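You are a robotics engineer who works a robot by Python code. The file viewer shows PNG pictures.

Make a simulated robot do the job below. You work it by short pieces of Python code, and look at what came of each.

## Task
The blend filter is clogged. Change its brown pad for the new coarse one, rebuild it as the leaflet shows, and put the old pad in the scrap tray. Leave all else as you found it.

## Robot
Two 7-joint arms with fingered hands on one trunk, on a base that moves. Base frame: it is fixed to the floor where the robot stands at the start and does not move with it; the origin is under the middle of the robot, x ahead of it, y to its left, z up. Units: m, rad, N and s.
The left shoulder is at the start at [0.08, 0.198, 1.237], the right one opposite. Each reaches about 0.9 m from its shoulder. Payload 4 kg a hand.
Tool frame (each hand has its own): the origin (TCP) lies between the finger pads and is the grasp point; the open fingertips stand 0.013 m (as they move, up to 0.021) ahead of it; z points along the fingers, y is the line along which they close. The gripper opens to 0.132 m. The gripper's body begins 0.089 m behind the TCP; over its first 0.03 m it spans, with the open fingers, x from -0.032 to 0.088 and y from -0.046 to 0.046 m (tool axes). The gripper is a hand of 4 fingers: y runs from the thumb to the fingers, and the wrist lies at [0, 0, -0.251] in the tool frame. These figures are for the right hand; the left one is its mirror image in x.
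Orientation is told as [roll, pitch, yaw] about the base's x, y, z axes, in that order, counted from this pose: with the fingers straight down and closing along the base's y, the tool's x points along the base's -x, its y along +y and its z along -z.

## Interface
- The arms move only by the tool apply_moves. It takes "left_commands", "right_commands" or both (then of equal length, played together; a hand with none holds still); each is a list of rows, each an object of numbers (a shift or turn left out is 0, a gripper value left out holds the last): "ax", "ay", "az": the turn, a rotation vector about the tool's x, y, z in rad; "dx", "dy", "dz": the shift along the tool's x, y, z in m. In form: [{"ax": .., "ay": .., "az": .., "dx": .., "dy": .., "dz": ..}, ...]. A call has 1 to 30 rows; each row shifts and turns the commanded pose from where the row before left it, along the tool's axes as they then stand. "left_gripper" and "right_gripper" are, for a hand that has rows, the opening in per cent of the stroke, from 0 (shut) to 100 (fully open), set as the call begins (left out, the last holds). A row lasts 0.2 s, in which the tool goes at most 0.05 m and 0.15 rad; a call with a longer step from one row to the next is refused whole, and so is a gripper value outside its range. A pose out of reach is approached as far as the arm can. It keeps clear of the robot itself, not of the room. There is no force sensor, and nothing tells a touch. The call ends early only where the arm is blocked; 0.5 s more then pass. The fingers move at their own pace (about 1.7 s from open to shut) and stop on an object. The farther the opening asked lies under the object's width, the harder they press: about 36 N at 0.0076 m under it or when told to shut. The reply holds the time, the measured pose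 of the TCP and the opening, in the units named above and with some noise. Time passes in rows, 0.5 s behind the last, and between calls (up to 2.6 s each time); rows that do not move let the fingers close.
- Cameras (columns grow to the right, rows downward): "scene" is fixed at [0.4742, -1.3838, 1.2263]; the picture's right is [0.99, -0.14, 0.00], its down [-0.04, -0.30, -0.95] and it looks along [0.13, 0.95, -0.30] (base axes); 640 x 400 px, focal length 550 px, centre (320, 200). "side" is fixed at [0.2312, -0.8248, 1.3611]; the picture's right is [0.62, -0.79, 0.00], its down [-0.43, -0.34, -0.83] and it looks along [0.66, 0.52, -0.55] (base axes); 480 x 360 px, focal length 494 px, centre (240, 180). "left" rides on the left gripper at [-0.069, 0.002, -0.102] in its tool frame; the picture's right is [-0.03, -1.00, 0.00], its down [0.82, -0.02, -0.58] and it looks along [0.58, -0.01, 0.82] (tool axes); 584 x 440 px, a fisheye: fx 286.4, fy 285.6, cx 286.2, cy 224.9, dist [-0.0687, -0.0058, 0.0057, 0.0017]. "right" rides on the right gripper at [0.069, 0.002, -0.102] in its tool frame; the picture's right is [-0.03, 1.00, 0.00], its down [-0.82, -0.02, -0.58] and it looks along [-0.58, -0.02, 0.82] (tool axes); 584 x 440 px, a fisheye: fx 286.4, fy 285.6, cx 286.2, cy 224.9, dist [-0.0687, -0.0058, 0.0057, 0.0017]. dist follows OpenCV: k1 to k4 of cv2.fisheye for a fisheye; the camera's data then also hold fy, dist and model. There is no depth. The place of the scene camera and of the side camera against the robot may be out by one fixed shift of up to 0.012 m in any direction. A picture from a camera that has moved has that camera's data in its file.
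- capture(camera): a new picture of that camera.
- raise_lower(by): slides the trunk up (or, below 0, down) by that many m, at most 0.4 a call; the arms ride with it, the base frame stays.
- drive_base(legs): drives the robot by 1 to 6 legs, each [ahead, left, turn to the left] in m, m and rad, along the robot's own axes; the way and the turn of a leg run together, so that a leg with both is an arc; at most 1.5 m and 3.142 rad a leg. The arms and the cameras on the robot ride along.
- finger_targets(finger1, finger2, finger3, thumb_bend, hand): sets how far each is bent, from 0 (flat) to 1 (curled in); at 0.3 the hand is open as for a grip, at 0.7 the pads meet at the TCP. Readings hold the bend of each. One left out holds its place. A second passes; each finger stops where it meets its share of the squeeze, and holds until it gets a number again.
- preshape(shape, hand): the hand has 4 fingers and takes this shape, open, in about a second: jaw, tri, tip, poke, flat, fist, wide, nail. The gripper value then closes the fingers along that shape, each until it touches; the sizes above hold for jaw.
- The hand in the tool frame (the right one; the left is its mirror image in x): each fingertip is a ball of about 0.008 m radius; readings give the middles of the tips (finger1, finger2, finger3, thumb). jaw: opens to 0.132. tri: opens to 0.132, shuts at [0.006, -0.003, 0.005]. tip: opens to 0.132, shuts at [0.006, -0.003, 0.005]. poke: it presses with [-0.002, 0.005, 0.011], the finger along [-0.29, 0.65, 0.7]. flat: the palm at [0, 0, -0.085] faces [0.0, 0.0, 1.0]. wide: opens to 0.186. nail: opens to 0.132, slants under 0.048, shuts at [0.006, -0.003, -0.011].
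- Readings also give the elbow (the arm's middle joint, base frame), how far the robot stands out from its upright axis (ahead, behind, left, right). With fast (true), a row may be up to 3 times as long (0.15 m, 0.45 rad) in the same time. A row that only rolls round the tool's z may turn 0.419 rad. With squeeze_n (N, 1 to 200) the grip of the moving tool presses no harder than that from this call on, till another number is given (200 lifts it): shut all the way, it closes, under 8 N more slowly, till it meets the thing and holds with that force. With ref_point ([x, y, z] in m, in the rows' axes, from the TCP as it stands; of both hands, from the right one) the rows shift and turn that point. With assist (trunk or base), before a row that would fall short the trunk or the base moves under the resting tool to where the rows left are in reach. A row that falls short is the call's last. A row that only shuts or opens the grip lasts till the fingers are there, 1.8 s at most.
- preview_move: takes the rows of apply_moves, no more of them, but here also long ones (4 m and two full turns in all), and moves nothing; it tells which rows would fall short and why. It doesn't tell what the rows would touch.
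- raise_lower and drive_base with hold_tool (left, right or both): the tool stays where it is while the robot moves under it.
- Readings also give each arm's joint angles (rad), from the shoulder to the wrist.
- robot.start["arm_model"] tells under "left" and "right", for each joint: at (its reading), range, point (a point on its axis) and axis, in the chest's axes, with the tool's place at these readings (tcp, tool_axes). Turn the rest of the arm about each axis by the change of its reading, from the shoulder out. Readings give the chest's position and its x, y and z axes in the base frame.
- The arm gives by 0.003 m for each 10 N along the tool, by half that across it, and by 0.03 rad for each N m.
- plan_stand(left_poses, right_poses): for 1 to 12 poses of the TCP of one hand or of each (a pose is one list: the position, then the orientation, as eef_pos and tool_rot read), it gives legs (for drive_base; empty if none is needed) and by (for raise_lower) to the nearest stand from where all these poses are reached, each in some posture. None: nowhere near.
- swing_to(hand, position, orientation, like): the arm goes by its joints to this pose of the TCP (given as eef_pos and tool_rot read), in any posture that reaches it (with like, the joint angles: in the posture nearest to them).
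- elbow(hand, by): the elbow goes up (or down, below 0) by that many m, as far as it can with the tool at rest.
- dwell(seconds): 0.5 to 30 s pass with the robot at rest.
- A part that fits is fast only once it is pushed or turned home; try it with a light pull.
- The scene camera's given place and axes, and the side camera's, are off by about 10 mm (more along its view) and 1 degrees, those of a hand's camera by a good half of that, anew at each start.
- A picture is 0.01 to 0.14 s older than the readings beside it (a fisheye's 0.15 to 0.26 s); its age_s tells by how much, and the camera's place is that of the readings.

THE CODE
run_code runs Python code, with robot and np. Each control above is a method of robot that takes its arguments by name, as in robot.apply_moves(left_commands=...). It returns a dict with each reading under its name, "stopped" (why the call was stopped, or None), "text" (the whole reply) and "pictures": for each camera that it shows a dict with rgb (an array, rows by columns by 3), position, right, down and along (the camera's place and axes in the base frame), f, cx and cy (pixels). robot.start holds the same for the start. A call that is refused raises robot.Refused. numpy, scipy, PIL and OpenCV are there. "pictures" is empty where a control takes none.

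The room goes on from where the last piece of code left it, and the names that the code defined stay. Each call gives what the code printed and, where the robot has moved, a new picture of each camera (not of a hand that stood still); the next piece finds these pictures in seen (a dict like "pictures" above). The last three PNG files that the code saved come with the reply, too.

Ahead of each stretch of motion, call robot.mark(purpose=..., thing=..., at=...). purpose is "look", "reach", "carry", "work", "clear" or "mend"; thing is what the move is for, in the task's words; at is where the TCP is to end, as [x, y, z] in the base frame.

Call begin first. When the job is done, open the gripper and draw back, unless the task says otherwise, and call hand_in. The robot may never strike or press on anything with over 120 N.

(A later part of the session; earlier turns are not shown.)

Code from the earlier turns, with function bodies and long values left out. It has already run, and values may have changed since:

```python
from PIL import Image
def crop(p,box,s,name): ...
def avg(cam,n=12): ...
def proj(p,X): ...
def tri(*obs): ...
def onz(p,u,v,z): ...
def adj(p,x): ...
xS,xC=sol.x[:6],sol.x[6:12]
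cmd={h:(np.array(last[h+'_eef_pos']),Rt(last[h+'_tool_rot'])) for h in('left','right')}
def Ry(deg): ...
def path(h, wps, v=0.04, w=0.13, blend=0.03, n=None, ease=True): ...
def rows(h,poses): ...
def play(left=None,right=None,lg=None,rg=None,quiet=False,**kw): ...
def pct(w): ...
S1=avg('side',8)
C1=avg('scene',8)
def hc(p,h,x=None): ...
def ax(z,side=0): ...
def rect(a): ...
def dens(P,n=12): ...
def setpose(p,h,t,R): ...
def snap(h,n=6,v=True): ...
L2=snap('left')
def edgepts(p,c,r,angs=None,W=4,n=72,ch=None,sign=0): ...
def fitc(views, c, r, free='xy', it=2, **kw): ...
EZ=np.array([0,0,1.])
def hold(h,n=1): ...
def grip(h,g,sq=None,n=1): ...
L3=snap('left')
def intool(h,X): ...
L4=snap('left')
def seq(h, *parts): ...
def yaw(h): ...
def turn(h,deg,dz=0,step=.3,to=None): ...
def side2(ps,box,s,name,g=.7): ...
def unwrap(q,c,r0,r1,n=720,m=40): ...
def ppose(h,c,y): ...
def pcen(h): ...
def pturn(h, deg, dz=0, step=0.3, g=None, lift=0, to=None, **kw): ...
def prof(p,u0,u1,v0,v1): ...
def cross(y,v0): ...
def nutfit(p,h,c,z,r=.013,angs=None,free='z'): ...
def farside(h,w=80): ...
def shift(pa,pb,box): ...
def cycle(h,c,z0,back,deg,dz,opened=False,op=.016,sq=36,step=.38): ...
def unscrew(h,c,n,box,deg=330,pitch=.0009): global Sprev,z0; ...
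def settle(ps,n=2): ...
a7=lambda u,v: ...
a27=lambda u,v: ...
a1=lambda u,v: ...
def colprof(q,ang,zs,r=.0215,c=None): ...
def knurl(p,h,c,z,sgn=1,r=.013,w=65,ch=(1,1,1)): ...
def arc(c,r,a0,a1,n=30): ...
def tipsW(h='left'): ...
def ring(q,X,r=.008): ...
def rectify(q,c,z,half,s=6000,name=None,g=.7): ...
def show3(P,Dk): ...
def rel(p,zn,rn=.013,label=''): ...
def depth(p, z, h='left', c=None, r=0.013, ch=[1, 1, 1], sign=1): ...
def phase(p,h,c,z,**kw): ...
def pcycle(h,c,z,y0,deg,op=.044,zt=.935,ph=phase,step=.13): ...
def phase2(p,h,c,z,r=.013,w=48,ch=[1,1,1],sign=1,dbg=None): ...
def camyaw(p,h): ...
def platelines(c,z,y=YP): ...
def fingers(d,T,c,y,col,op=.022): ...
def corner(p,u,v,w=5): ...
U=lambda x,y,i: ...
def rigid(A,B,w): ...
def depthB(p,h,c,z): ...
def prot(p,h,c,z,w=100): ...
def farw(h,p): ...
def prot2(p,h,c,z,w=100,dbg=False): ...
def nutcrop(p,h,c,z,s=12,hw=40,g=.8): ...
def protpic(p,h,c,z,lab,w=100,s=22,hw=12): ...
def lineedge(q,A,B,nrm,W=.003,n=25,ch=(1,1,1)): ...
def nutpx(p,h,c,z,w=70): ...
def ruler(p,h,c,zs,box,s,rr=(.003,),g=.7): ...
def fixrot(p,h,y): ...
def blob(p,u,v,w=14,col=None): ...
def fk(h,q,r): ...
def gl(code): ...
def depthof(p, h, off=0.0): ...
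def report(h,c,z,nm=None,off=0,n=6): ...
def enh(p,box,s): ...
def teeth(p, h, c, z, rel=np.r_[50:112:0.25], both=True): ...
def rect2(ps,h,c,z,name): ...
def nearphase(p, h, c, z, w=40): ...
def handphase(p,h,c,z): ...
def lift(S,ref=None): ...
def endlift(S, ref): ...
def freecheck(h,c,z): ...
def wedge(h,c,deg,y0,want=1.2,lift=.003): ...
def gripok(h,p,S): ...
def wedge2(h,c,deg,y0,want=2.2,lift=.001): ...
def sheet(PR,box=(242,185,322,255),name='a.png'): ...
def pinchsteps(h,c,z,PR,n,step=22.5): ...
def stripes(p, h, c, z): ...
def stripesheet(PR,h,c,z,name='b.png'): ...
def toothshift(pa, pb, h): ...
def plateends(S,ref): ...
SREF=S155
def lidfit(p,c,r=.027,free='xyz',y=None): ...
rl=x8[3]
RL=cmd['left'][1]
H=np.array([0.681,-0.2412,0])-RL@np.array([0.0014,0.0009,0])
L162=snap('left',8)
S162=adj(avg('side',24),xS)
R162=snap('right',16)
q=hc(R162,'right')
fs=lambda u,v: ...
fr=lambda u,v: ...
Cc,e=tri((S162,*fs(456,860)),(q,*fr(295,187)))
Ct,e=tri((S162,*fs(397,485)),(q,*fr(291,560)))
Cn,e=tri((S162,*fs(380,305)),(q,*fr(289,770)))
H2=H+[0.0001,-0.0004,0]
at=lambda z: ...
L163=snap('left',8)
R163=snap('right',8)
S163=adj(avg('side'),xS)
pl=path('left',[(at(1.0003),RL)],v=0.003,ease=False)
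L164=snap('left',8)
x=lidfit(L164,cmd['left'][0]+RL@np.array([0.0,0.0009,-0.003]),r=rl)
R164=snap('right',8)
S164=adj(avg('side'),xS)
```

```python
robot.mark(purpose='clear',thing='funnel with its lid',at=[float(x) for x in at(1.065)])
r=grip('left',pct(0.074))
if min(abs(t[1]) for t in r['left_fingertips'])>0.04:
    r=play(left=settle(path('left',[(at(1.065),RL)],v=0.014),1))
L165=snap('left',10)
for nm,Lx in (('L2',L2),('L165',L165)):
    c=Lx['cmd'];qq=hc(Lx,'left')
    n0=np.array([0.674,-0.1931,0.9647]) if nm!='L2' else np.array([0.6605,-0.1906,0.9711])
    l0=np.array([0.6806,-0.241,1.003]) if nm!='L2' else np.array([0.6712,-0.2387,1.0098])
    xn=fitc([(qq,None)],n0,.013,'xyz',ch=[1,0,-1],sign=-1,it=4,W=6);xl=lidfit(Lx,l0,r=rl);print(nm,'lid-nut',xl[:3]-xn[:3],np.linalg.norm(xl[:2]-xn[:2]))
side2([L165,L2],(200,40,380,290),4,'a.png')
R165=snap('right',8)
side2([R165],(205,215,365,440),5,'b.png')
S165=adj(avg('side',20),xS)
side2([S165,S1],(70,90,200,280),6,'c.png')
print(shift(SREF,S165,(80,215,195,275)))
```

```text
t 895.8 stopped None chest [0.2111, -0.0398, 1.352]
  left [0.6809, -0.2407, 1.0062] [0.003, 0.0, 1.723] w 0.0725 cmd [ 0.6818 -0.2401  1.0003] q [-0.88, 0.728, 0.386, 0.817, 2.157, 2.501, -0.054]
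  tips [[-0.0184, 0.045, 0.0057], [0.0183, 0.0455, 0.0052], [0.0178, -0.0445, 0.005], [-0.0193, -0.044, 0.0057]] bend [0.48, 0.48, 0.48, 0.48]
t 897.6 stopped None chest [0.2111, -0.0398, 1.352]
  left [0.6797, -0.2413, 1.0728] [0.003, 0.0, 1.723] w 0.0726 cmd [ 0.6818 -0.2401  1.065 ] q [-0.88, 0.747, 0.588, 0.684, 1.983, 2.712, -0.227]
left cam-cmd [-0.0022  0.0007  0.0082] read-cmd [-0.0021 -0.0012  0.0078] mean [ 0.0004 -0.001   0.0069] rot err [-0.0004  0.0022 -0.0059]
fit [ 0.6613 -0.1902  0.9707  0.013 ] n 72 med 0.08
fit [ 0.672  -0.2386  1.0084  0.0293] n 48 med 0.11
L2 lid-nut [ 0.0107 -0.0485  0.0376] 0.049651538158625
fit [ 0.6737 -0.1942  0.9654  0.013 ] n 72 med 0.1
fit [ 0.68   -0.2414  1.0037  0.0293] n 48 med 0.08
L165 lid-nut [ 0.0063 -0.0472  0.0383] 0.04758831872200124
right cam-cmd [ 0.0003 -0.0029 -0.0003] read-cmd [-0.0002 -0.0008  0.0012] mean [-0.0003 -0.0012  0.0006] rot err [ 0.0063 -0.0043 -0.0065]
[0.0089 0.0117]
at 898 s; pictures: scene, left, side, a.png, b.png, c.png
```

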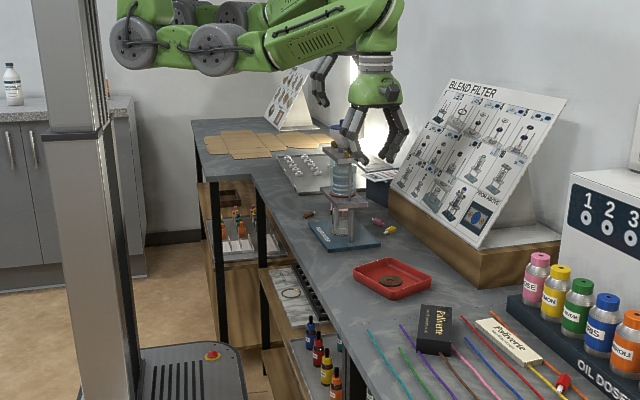

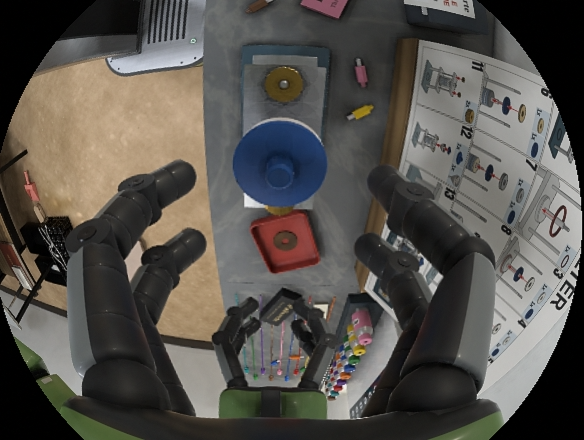

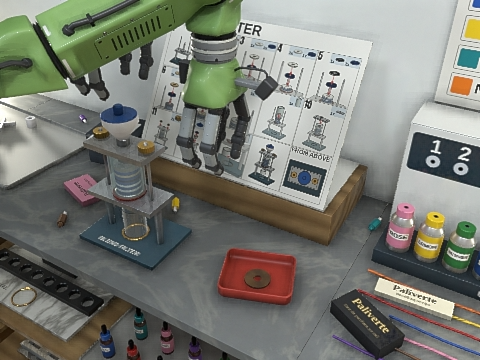

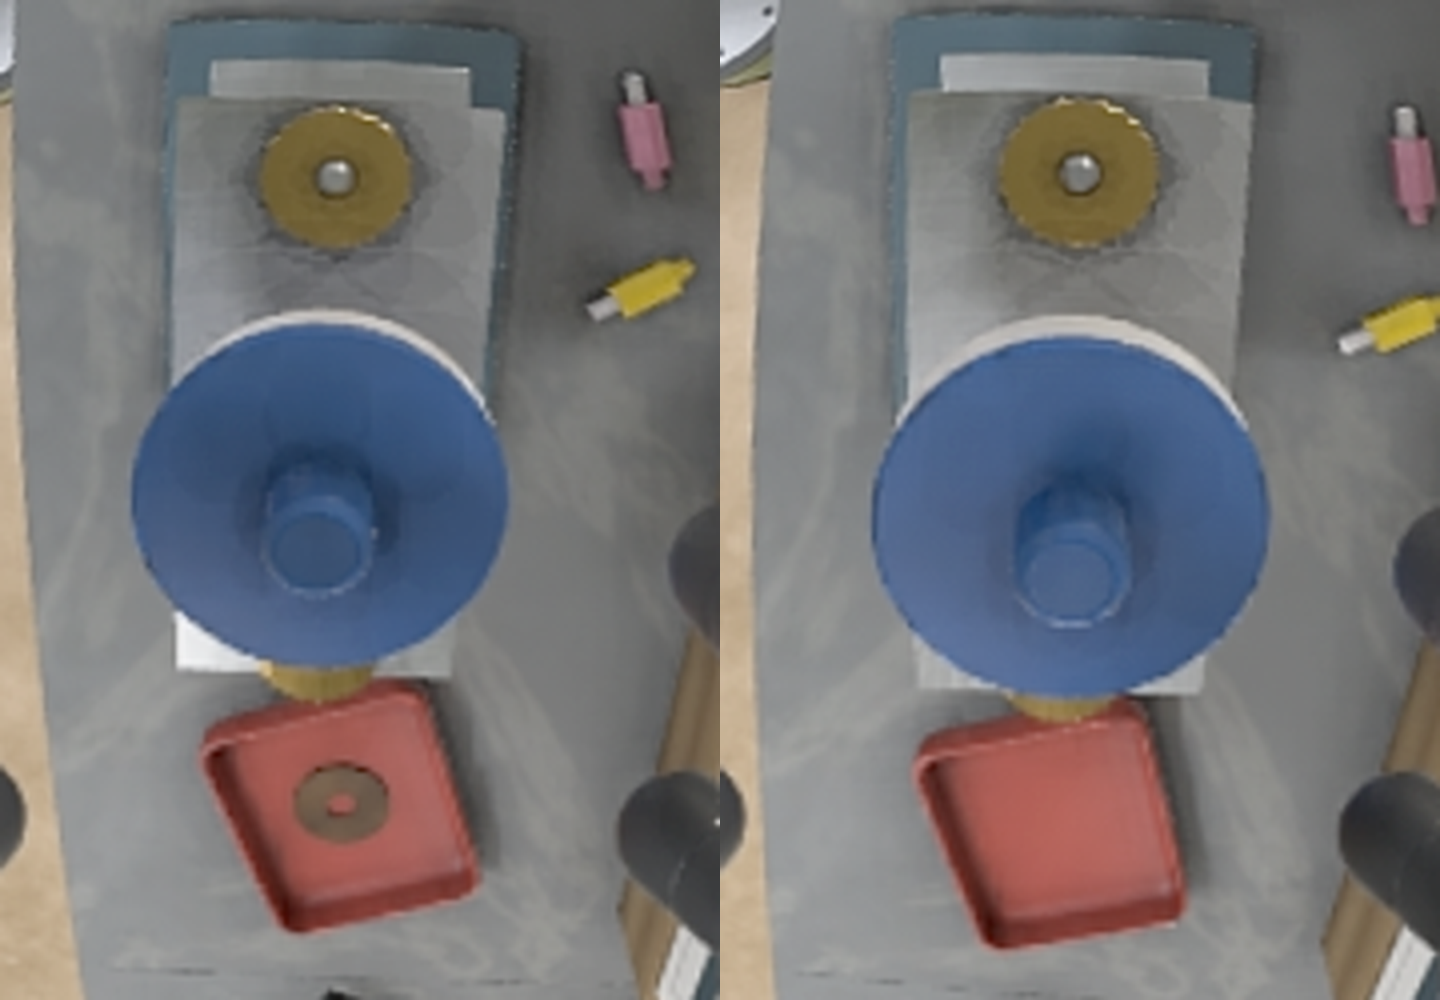

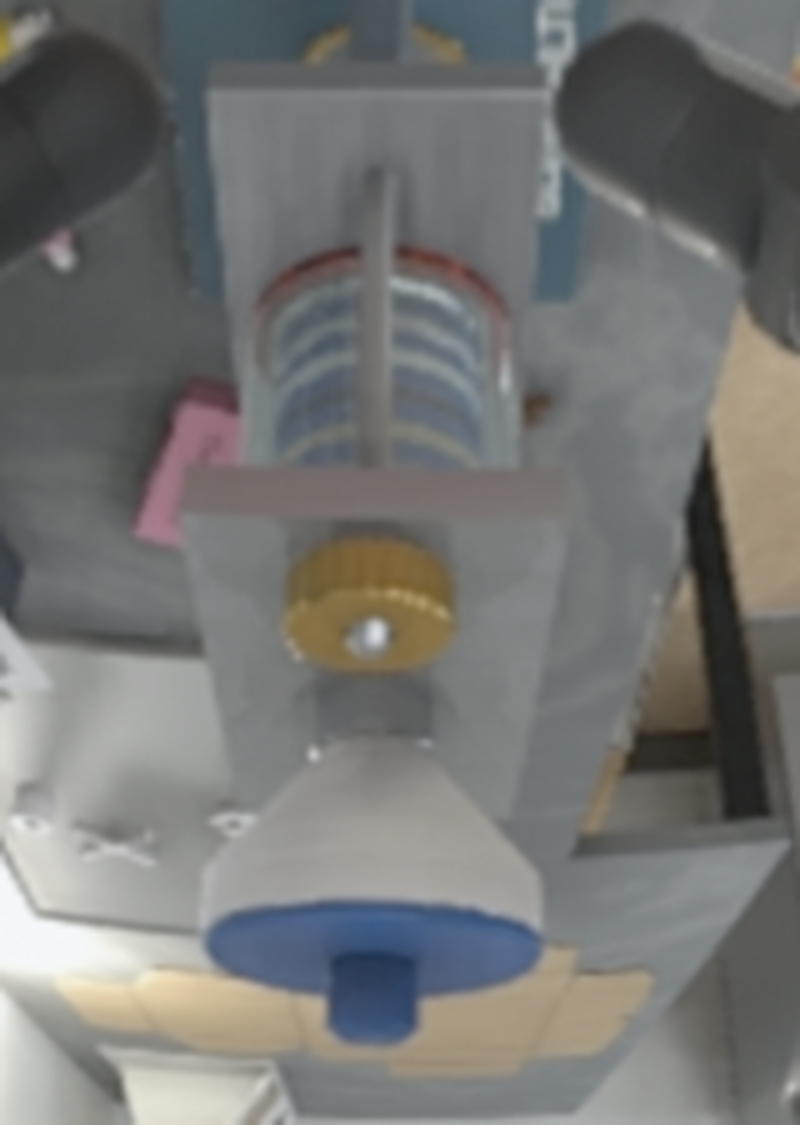

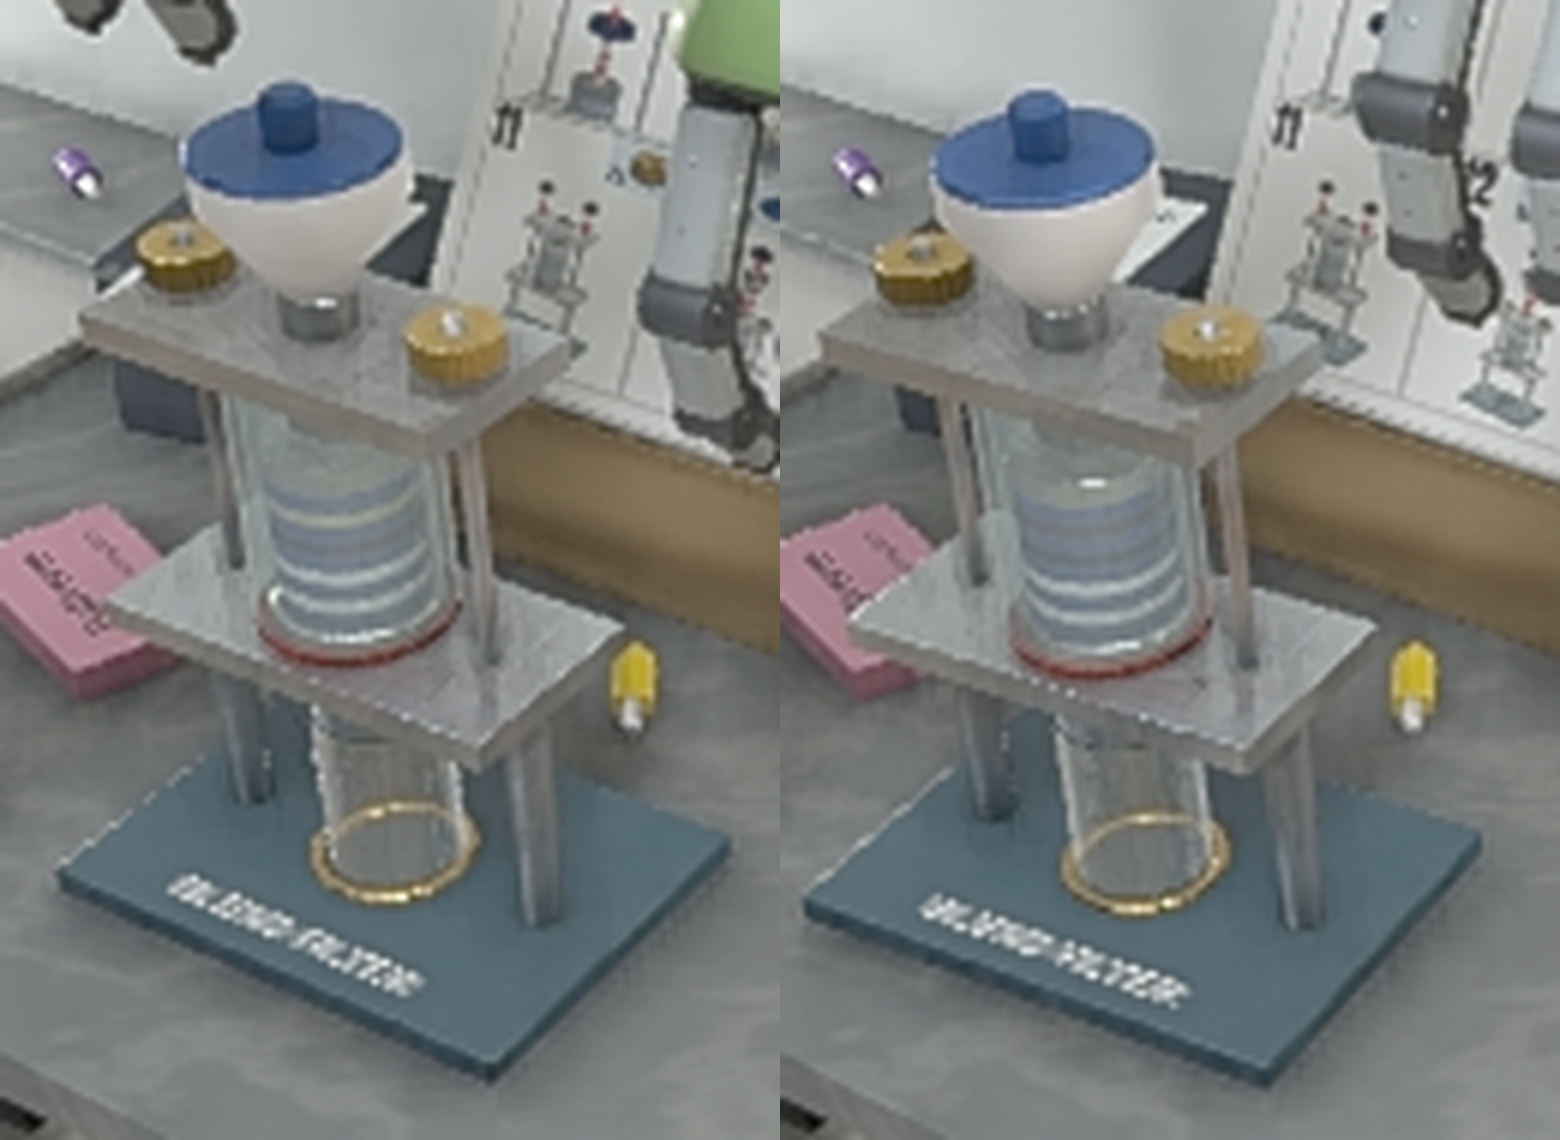

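```python
def rect(p,X,fov,n=900,up=np.array([0,0,1.])):
    o=np.array(p['position']);a=np.array(X)-o;a/=np.linalg.norm(a);rt=np.cross(a,up);rt/=np.linalg.norm(rt);dn=np.cross(a,rt)
    g=np.linspace(-1,1,n)*np.tan(np.radians(fov/2));U,V=np.meshgrid(g,g)
    P=o+a+U[...,None]*rt+V[...,None]*dn
    uv=proj(p,P.reshape(-1,3)).reshape(n,n,2).astype(np.float32)
    import cv2
    return cv2.remap(p['rgb'],uv[...,0],uv[...,1],cv2.INTER_CUBIC)
RR=avg('right',30)
Image.fromarray(rect(hc(RR,'right'),(0.68,-0.24,0.935),46,1000)).save('a.png')
LL=avg('left',30)
Image.fromarray(rect(hc(LL,'left'),(0.92,-0.30,0.96),70,1200)).save('b.png')
C165=avg('scene',30)
crop(C165,(380,70,580,260),7,'c.png')
```

```text
at 898 s; pictures: a.png, b.png, c.png
```

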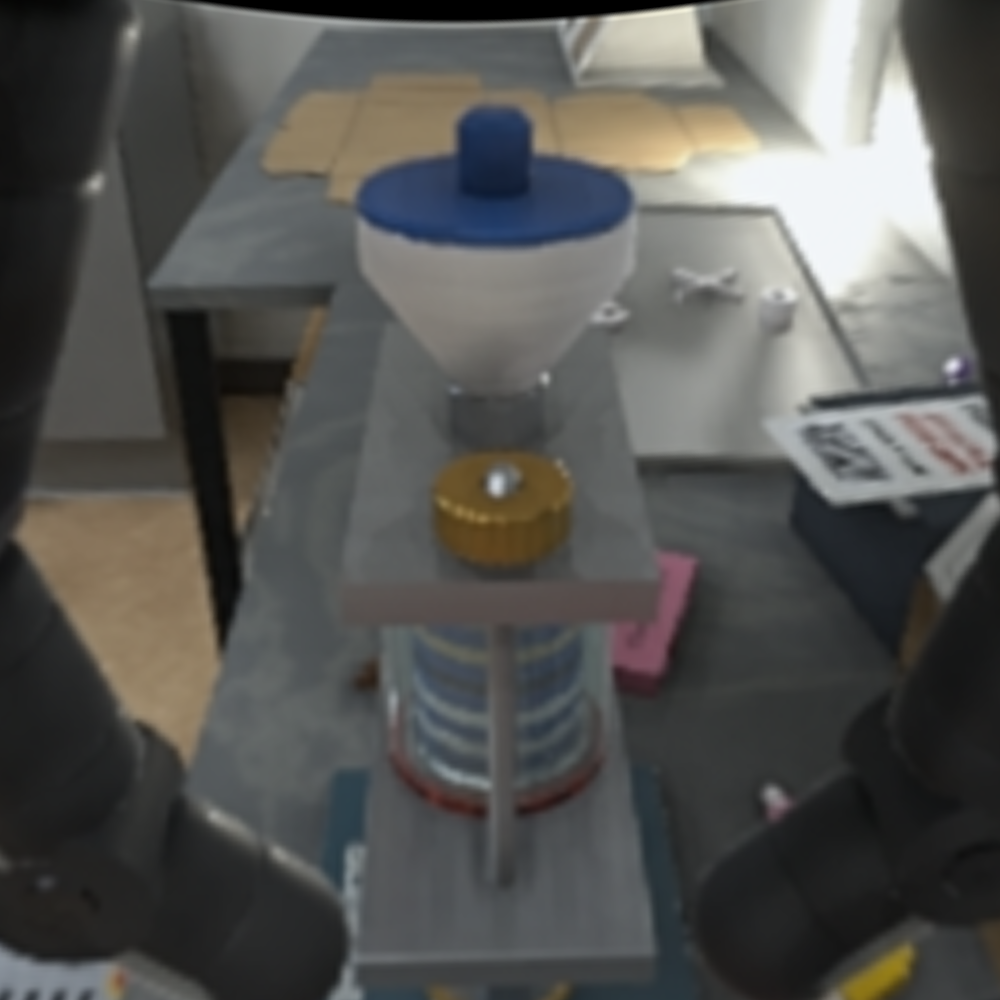

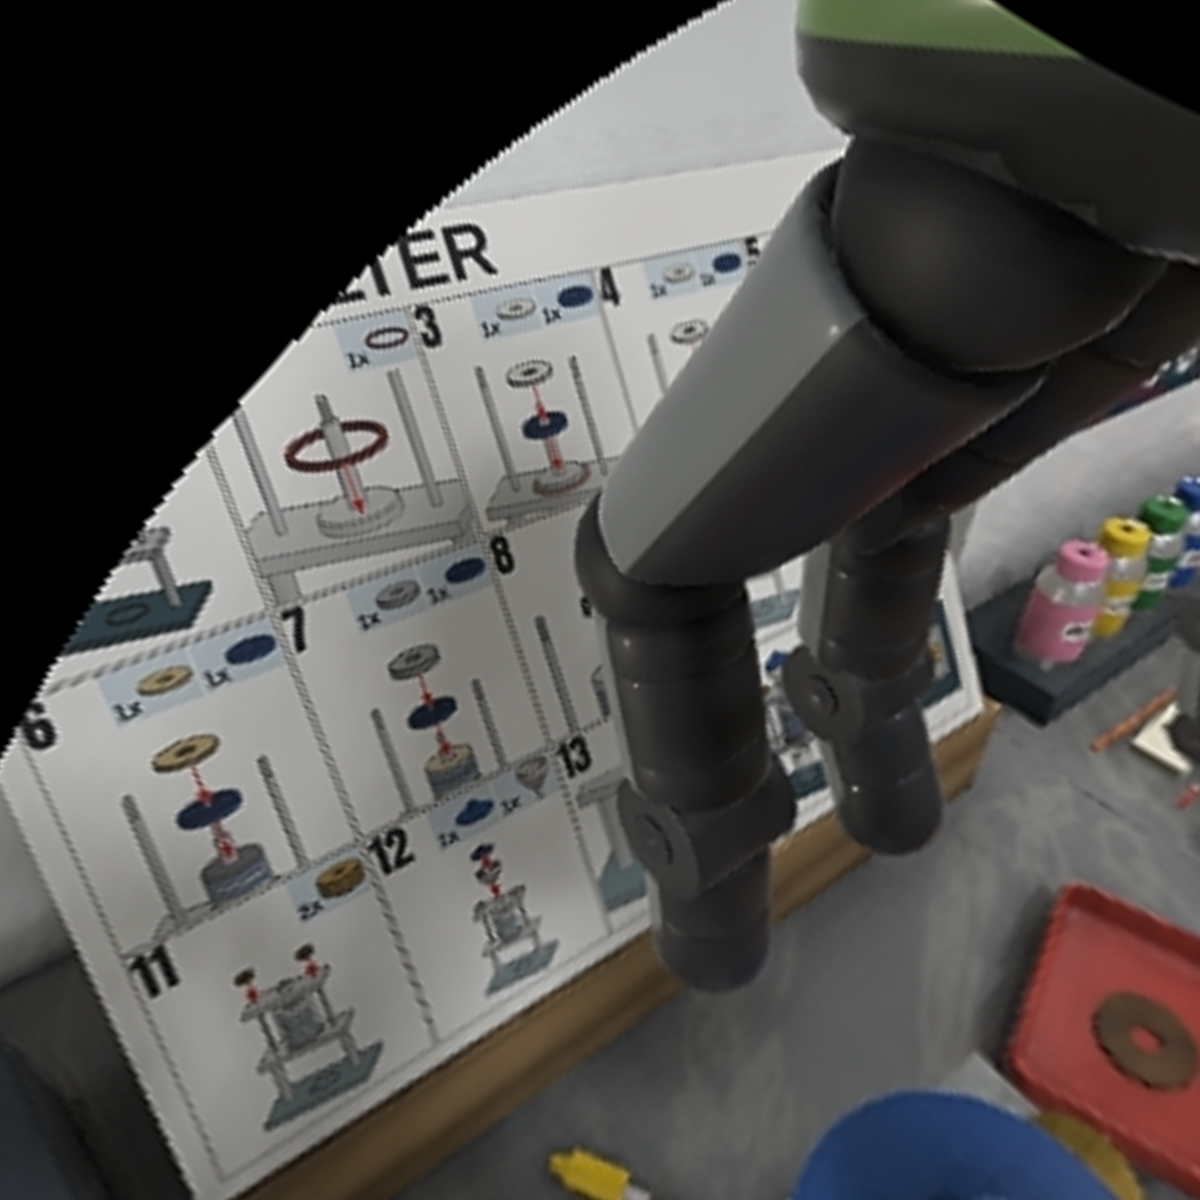

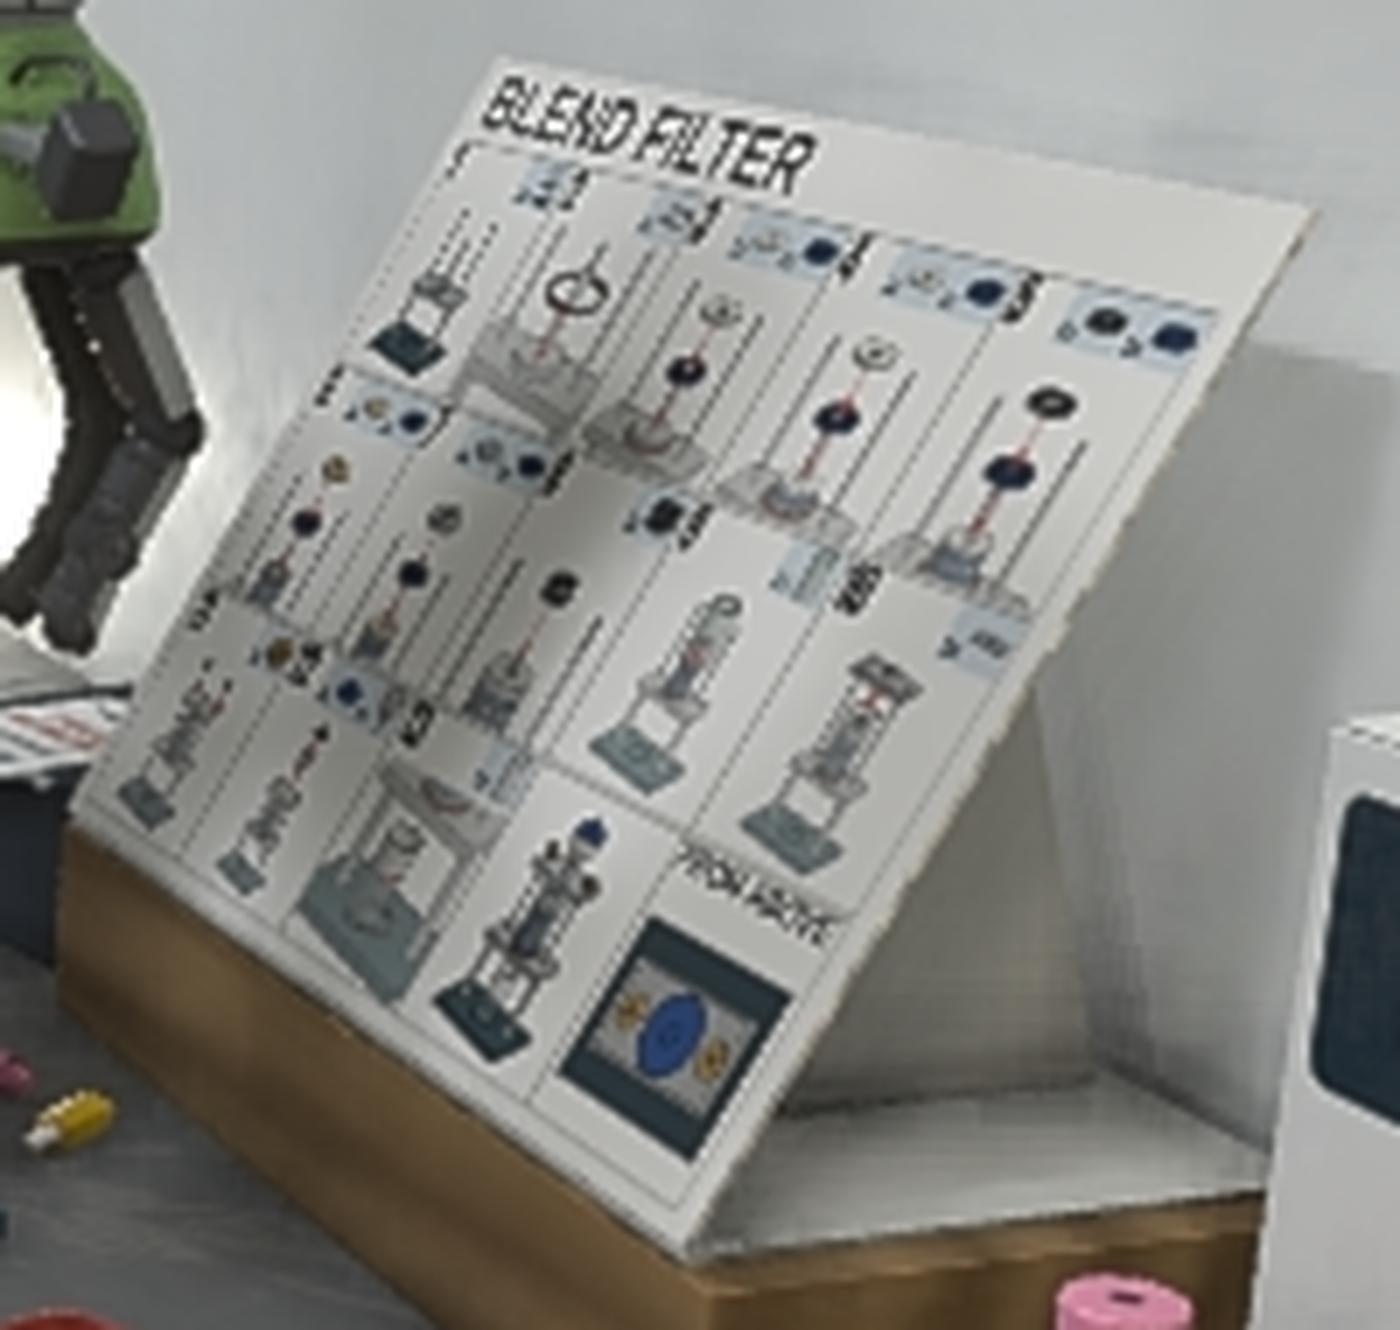

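```python
pl=path('left',[((0.67,-0.19,1.10),Ry(92)),((0.58,0.02,1.11),Ry(55))],v=0.04,blend=0.04)
pr=path('right',[((0.69,-0.44,1.04),Ry(90)),((0.57,-0.47,1.11),Ry(50))],v=0.03,blend=0.04,n=len(pl))
print(len(pl),len(pr))
N=max(len(pl),len(pr));pl=settle(pl,N-len(pl));pr=settle(pr,N-len(pr))
pv=robot.preview_move(left_commands=rows('left',pl),right_commands=rows('right',pr));print(pv['text'][:500])
if pv['text'].startswith('every row is in reach'):
    robot.mark(purpose='clear',thing='blend filter',at=[0.58,0.02,1.11])
    r=play(left=pl,right=pr,lg=100,rg=100)
    S166=adj(avg('side',20),xS);C166=avg('scene',20)
    side2([S166,S1],(0,60,480,360),1.9,'a.png')
    side2([C166,C1],(180,90,640,400),2,'b.png')
    print(shift(SREF,S166,(80,215,195,275)))
```

```text
9 9
left hand would fall short: row 5, 6, 7, 8, 9 (row 5: joint 3, 6 at its end (1 is at the shoulder); short by 0.018 m and 0.052 rad; no clear posture reaches the last pose from here; it does with the base 0.0 m ahead and 0.2 to the left; it does with the tool turned by [-0.297, -0.419, 0.0] rad about the base axes; with assist the robot looks for a place from which the rows are in reach)
right hand would fall short: row 4, 5, 6, 7, 8, 9 (row 4: joint 3, 6 at its end (1 is at the shoulder); short
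at 898 s; pictures: scene, side
```

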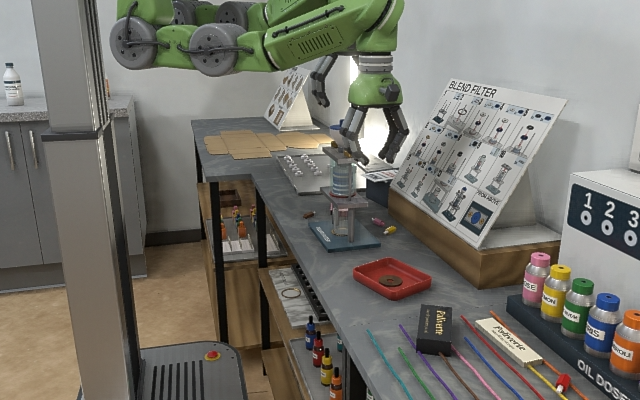

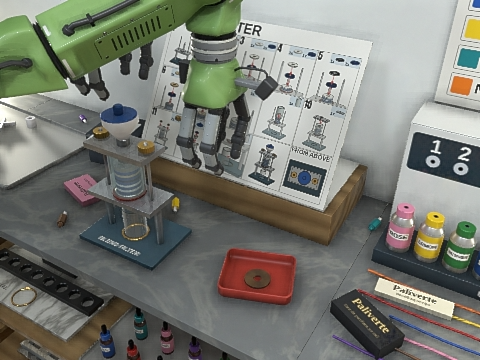

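```python
ok=False
for le,re_ in (((0.68,0.06,1.06),(0.66,-0.56,1.03)),((0.71,0.08,1.06),(0.69,-0.56,1.02)),((0.73,0.08,1.05),(0.70,-0.55,1.0))):
    pl=path('left',[((0.685,-0.18,1.072),RL),(le,RL)],v=0.04,blend=0.04)
    pr=path('right',[(re_,Ry(90))],v=0.03,n=len(pl))
    N=max(len(pl),len(pr));pl=settle(pl,N-len(pl));pr=settle(pr,N-len(pr))
    pv=robot.preview_move(left_commands=rows('left',pl),right_commands=rows('right',pr));print(le,re_,pv['text'][:300])
    if pv['text'].startswith('every row is in reach'): ok=True;break
if ok:
    robot.mark(purpose='clear',thing='blend filter',at=list(le))
    r=play(left=pl,right=pr,lg=100,rg=100)
    S166=adj(avg('side',20),xS);C166=avg('scene',20)
    side2([S166,S1],(0,60,480,360),1.9,'a.png')
    side2([C166,C1],(180,90,640,400),2,'b.png')
    print(shift(SREF,S166,(80,215,195,275)))
```

```text
(0.68, 0.06, 1.06) (0.66, -0.56, 1.03) left hand would fall short: row 10 (row 10: joint 3, 6 at its end (1 is at the shoulder); short by 0.008 m and 0.0 rad; the last pose is in reach with the trunk moved by 0.05 m; with assist the robot looks for a place from which the rows are in reach)
left fingertips at the last pose, as now bent (b
(0.71, 0.08, 1.06) (0.69, -0.56, 1.02) every row is in reach
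left fingertips at the last pose, as now bent (base frame): [[0.663, 0.09, 1.061], [0.669, 0.054, 1.061], [0.757, 0.068, 1.061], [0.751, 0.104, 1.061]]
right fingertips at the last pose, as now bent (base frame): [[0.666, -0.578, 1.017], [0.665, -0.542, 1.017], [0.715, -0.542, 
t 900.8 stopped None chest [0.211, -0.0384, 1.3511]
  left [0.7105, 0.0793, 1.0661] [-0.001, 0.001, 1.722] w 0.1319 cmd [0.71 0.08 1.06] q [-0.291, -0.051, 1.559, 0.545, 1.88, 2.826, -0.92]
  right [0.6903, -0.5599, 1.0226] [-0.002, -0.004, 1.571] w 0.132 cmd [ 0.69 -0.56  1.02] q [0.819, 0.209, 1.283, 0.407, 2.206, 2.44, -1.658]
[0.0688 0.0159]
at 901 s; pictures: scene, right, left, side, a.png, b.png
```

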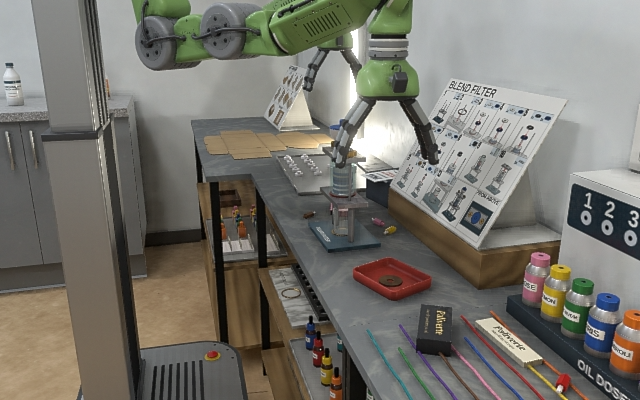

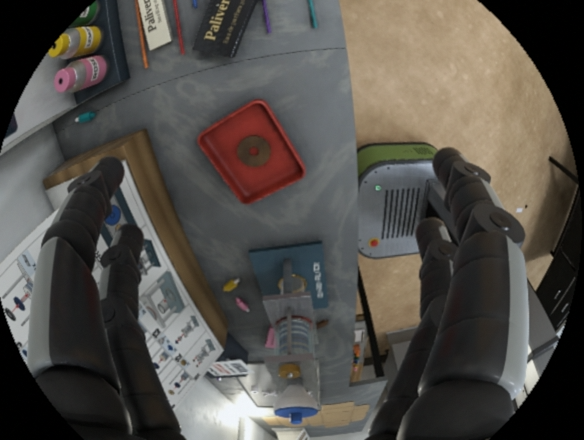

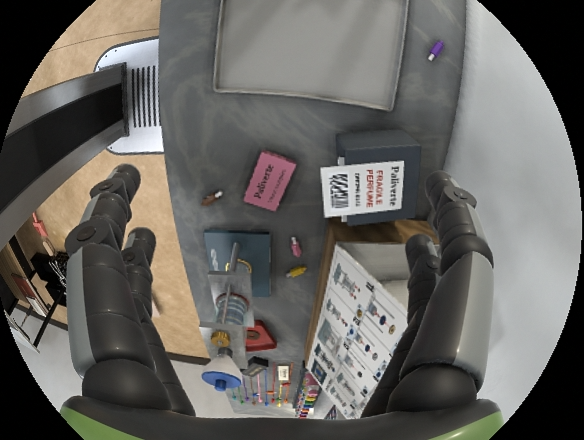

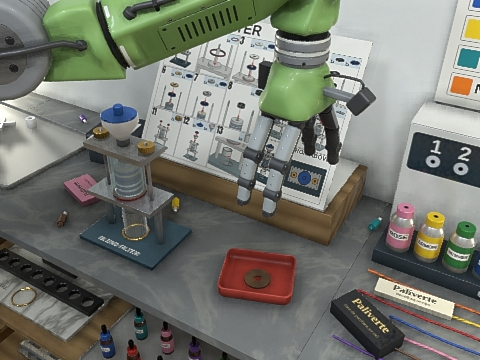

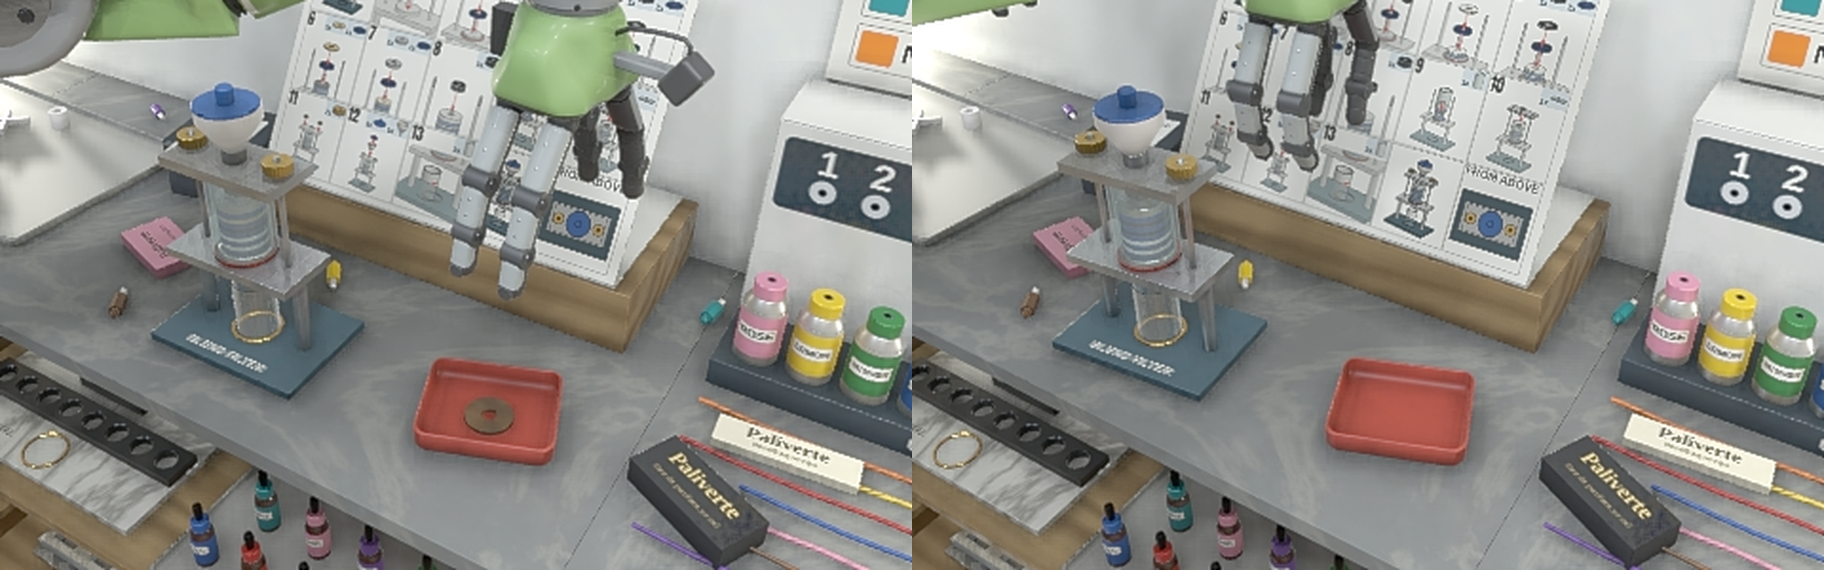

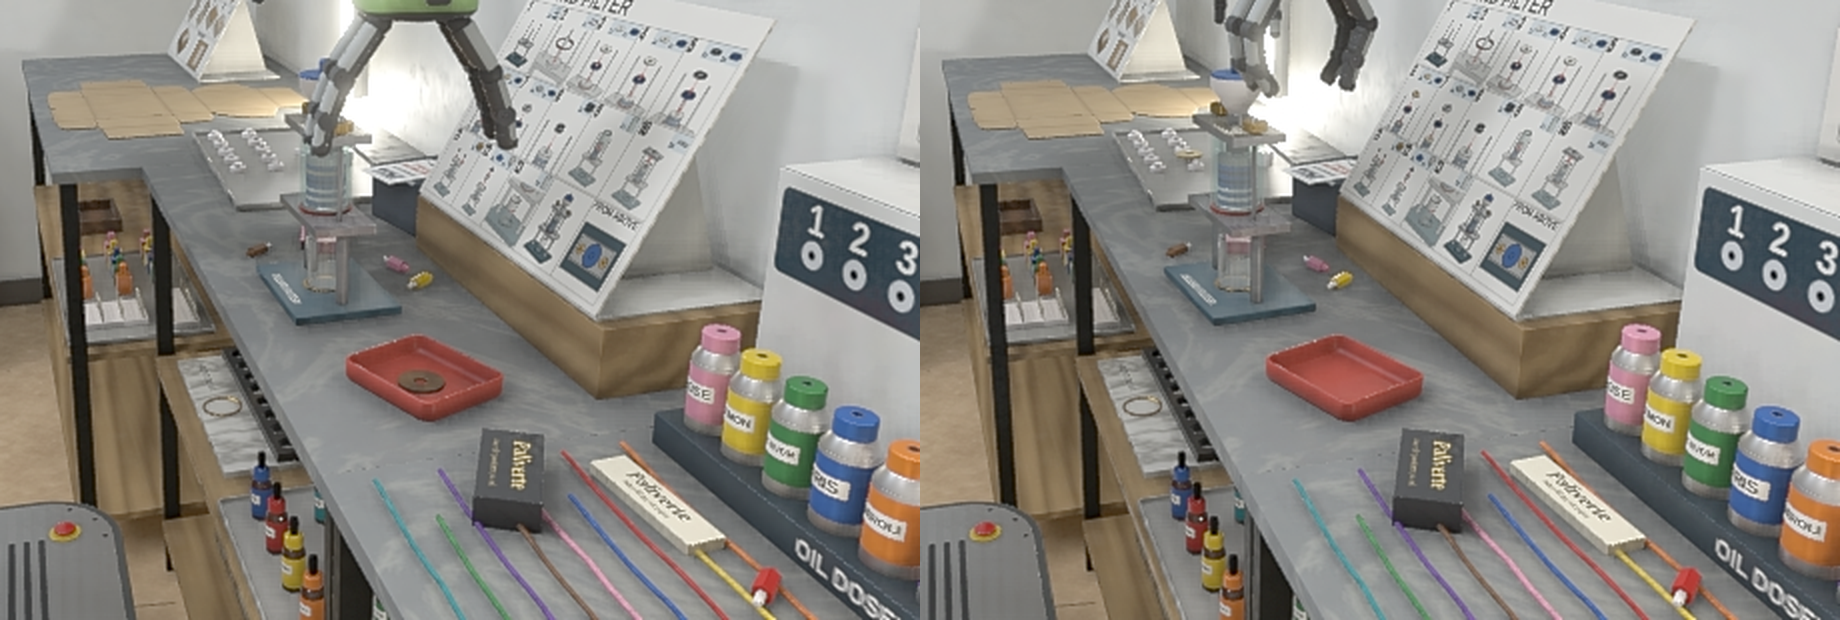

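Request:
hand_in()

```text
Handed in.
```

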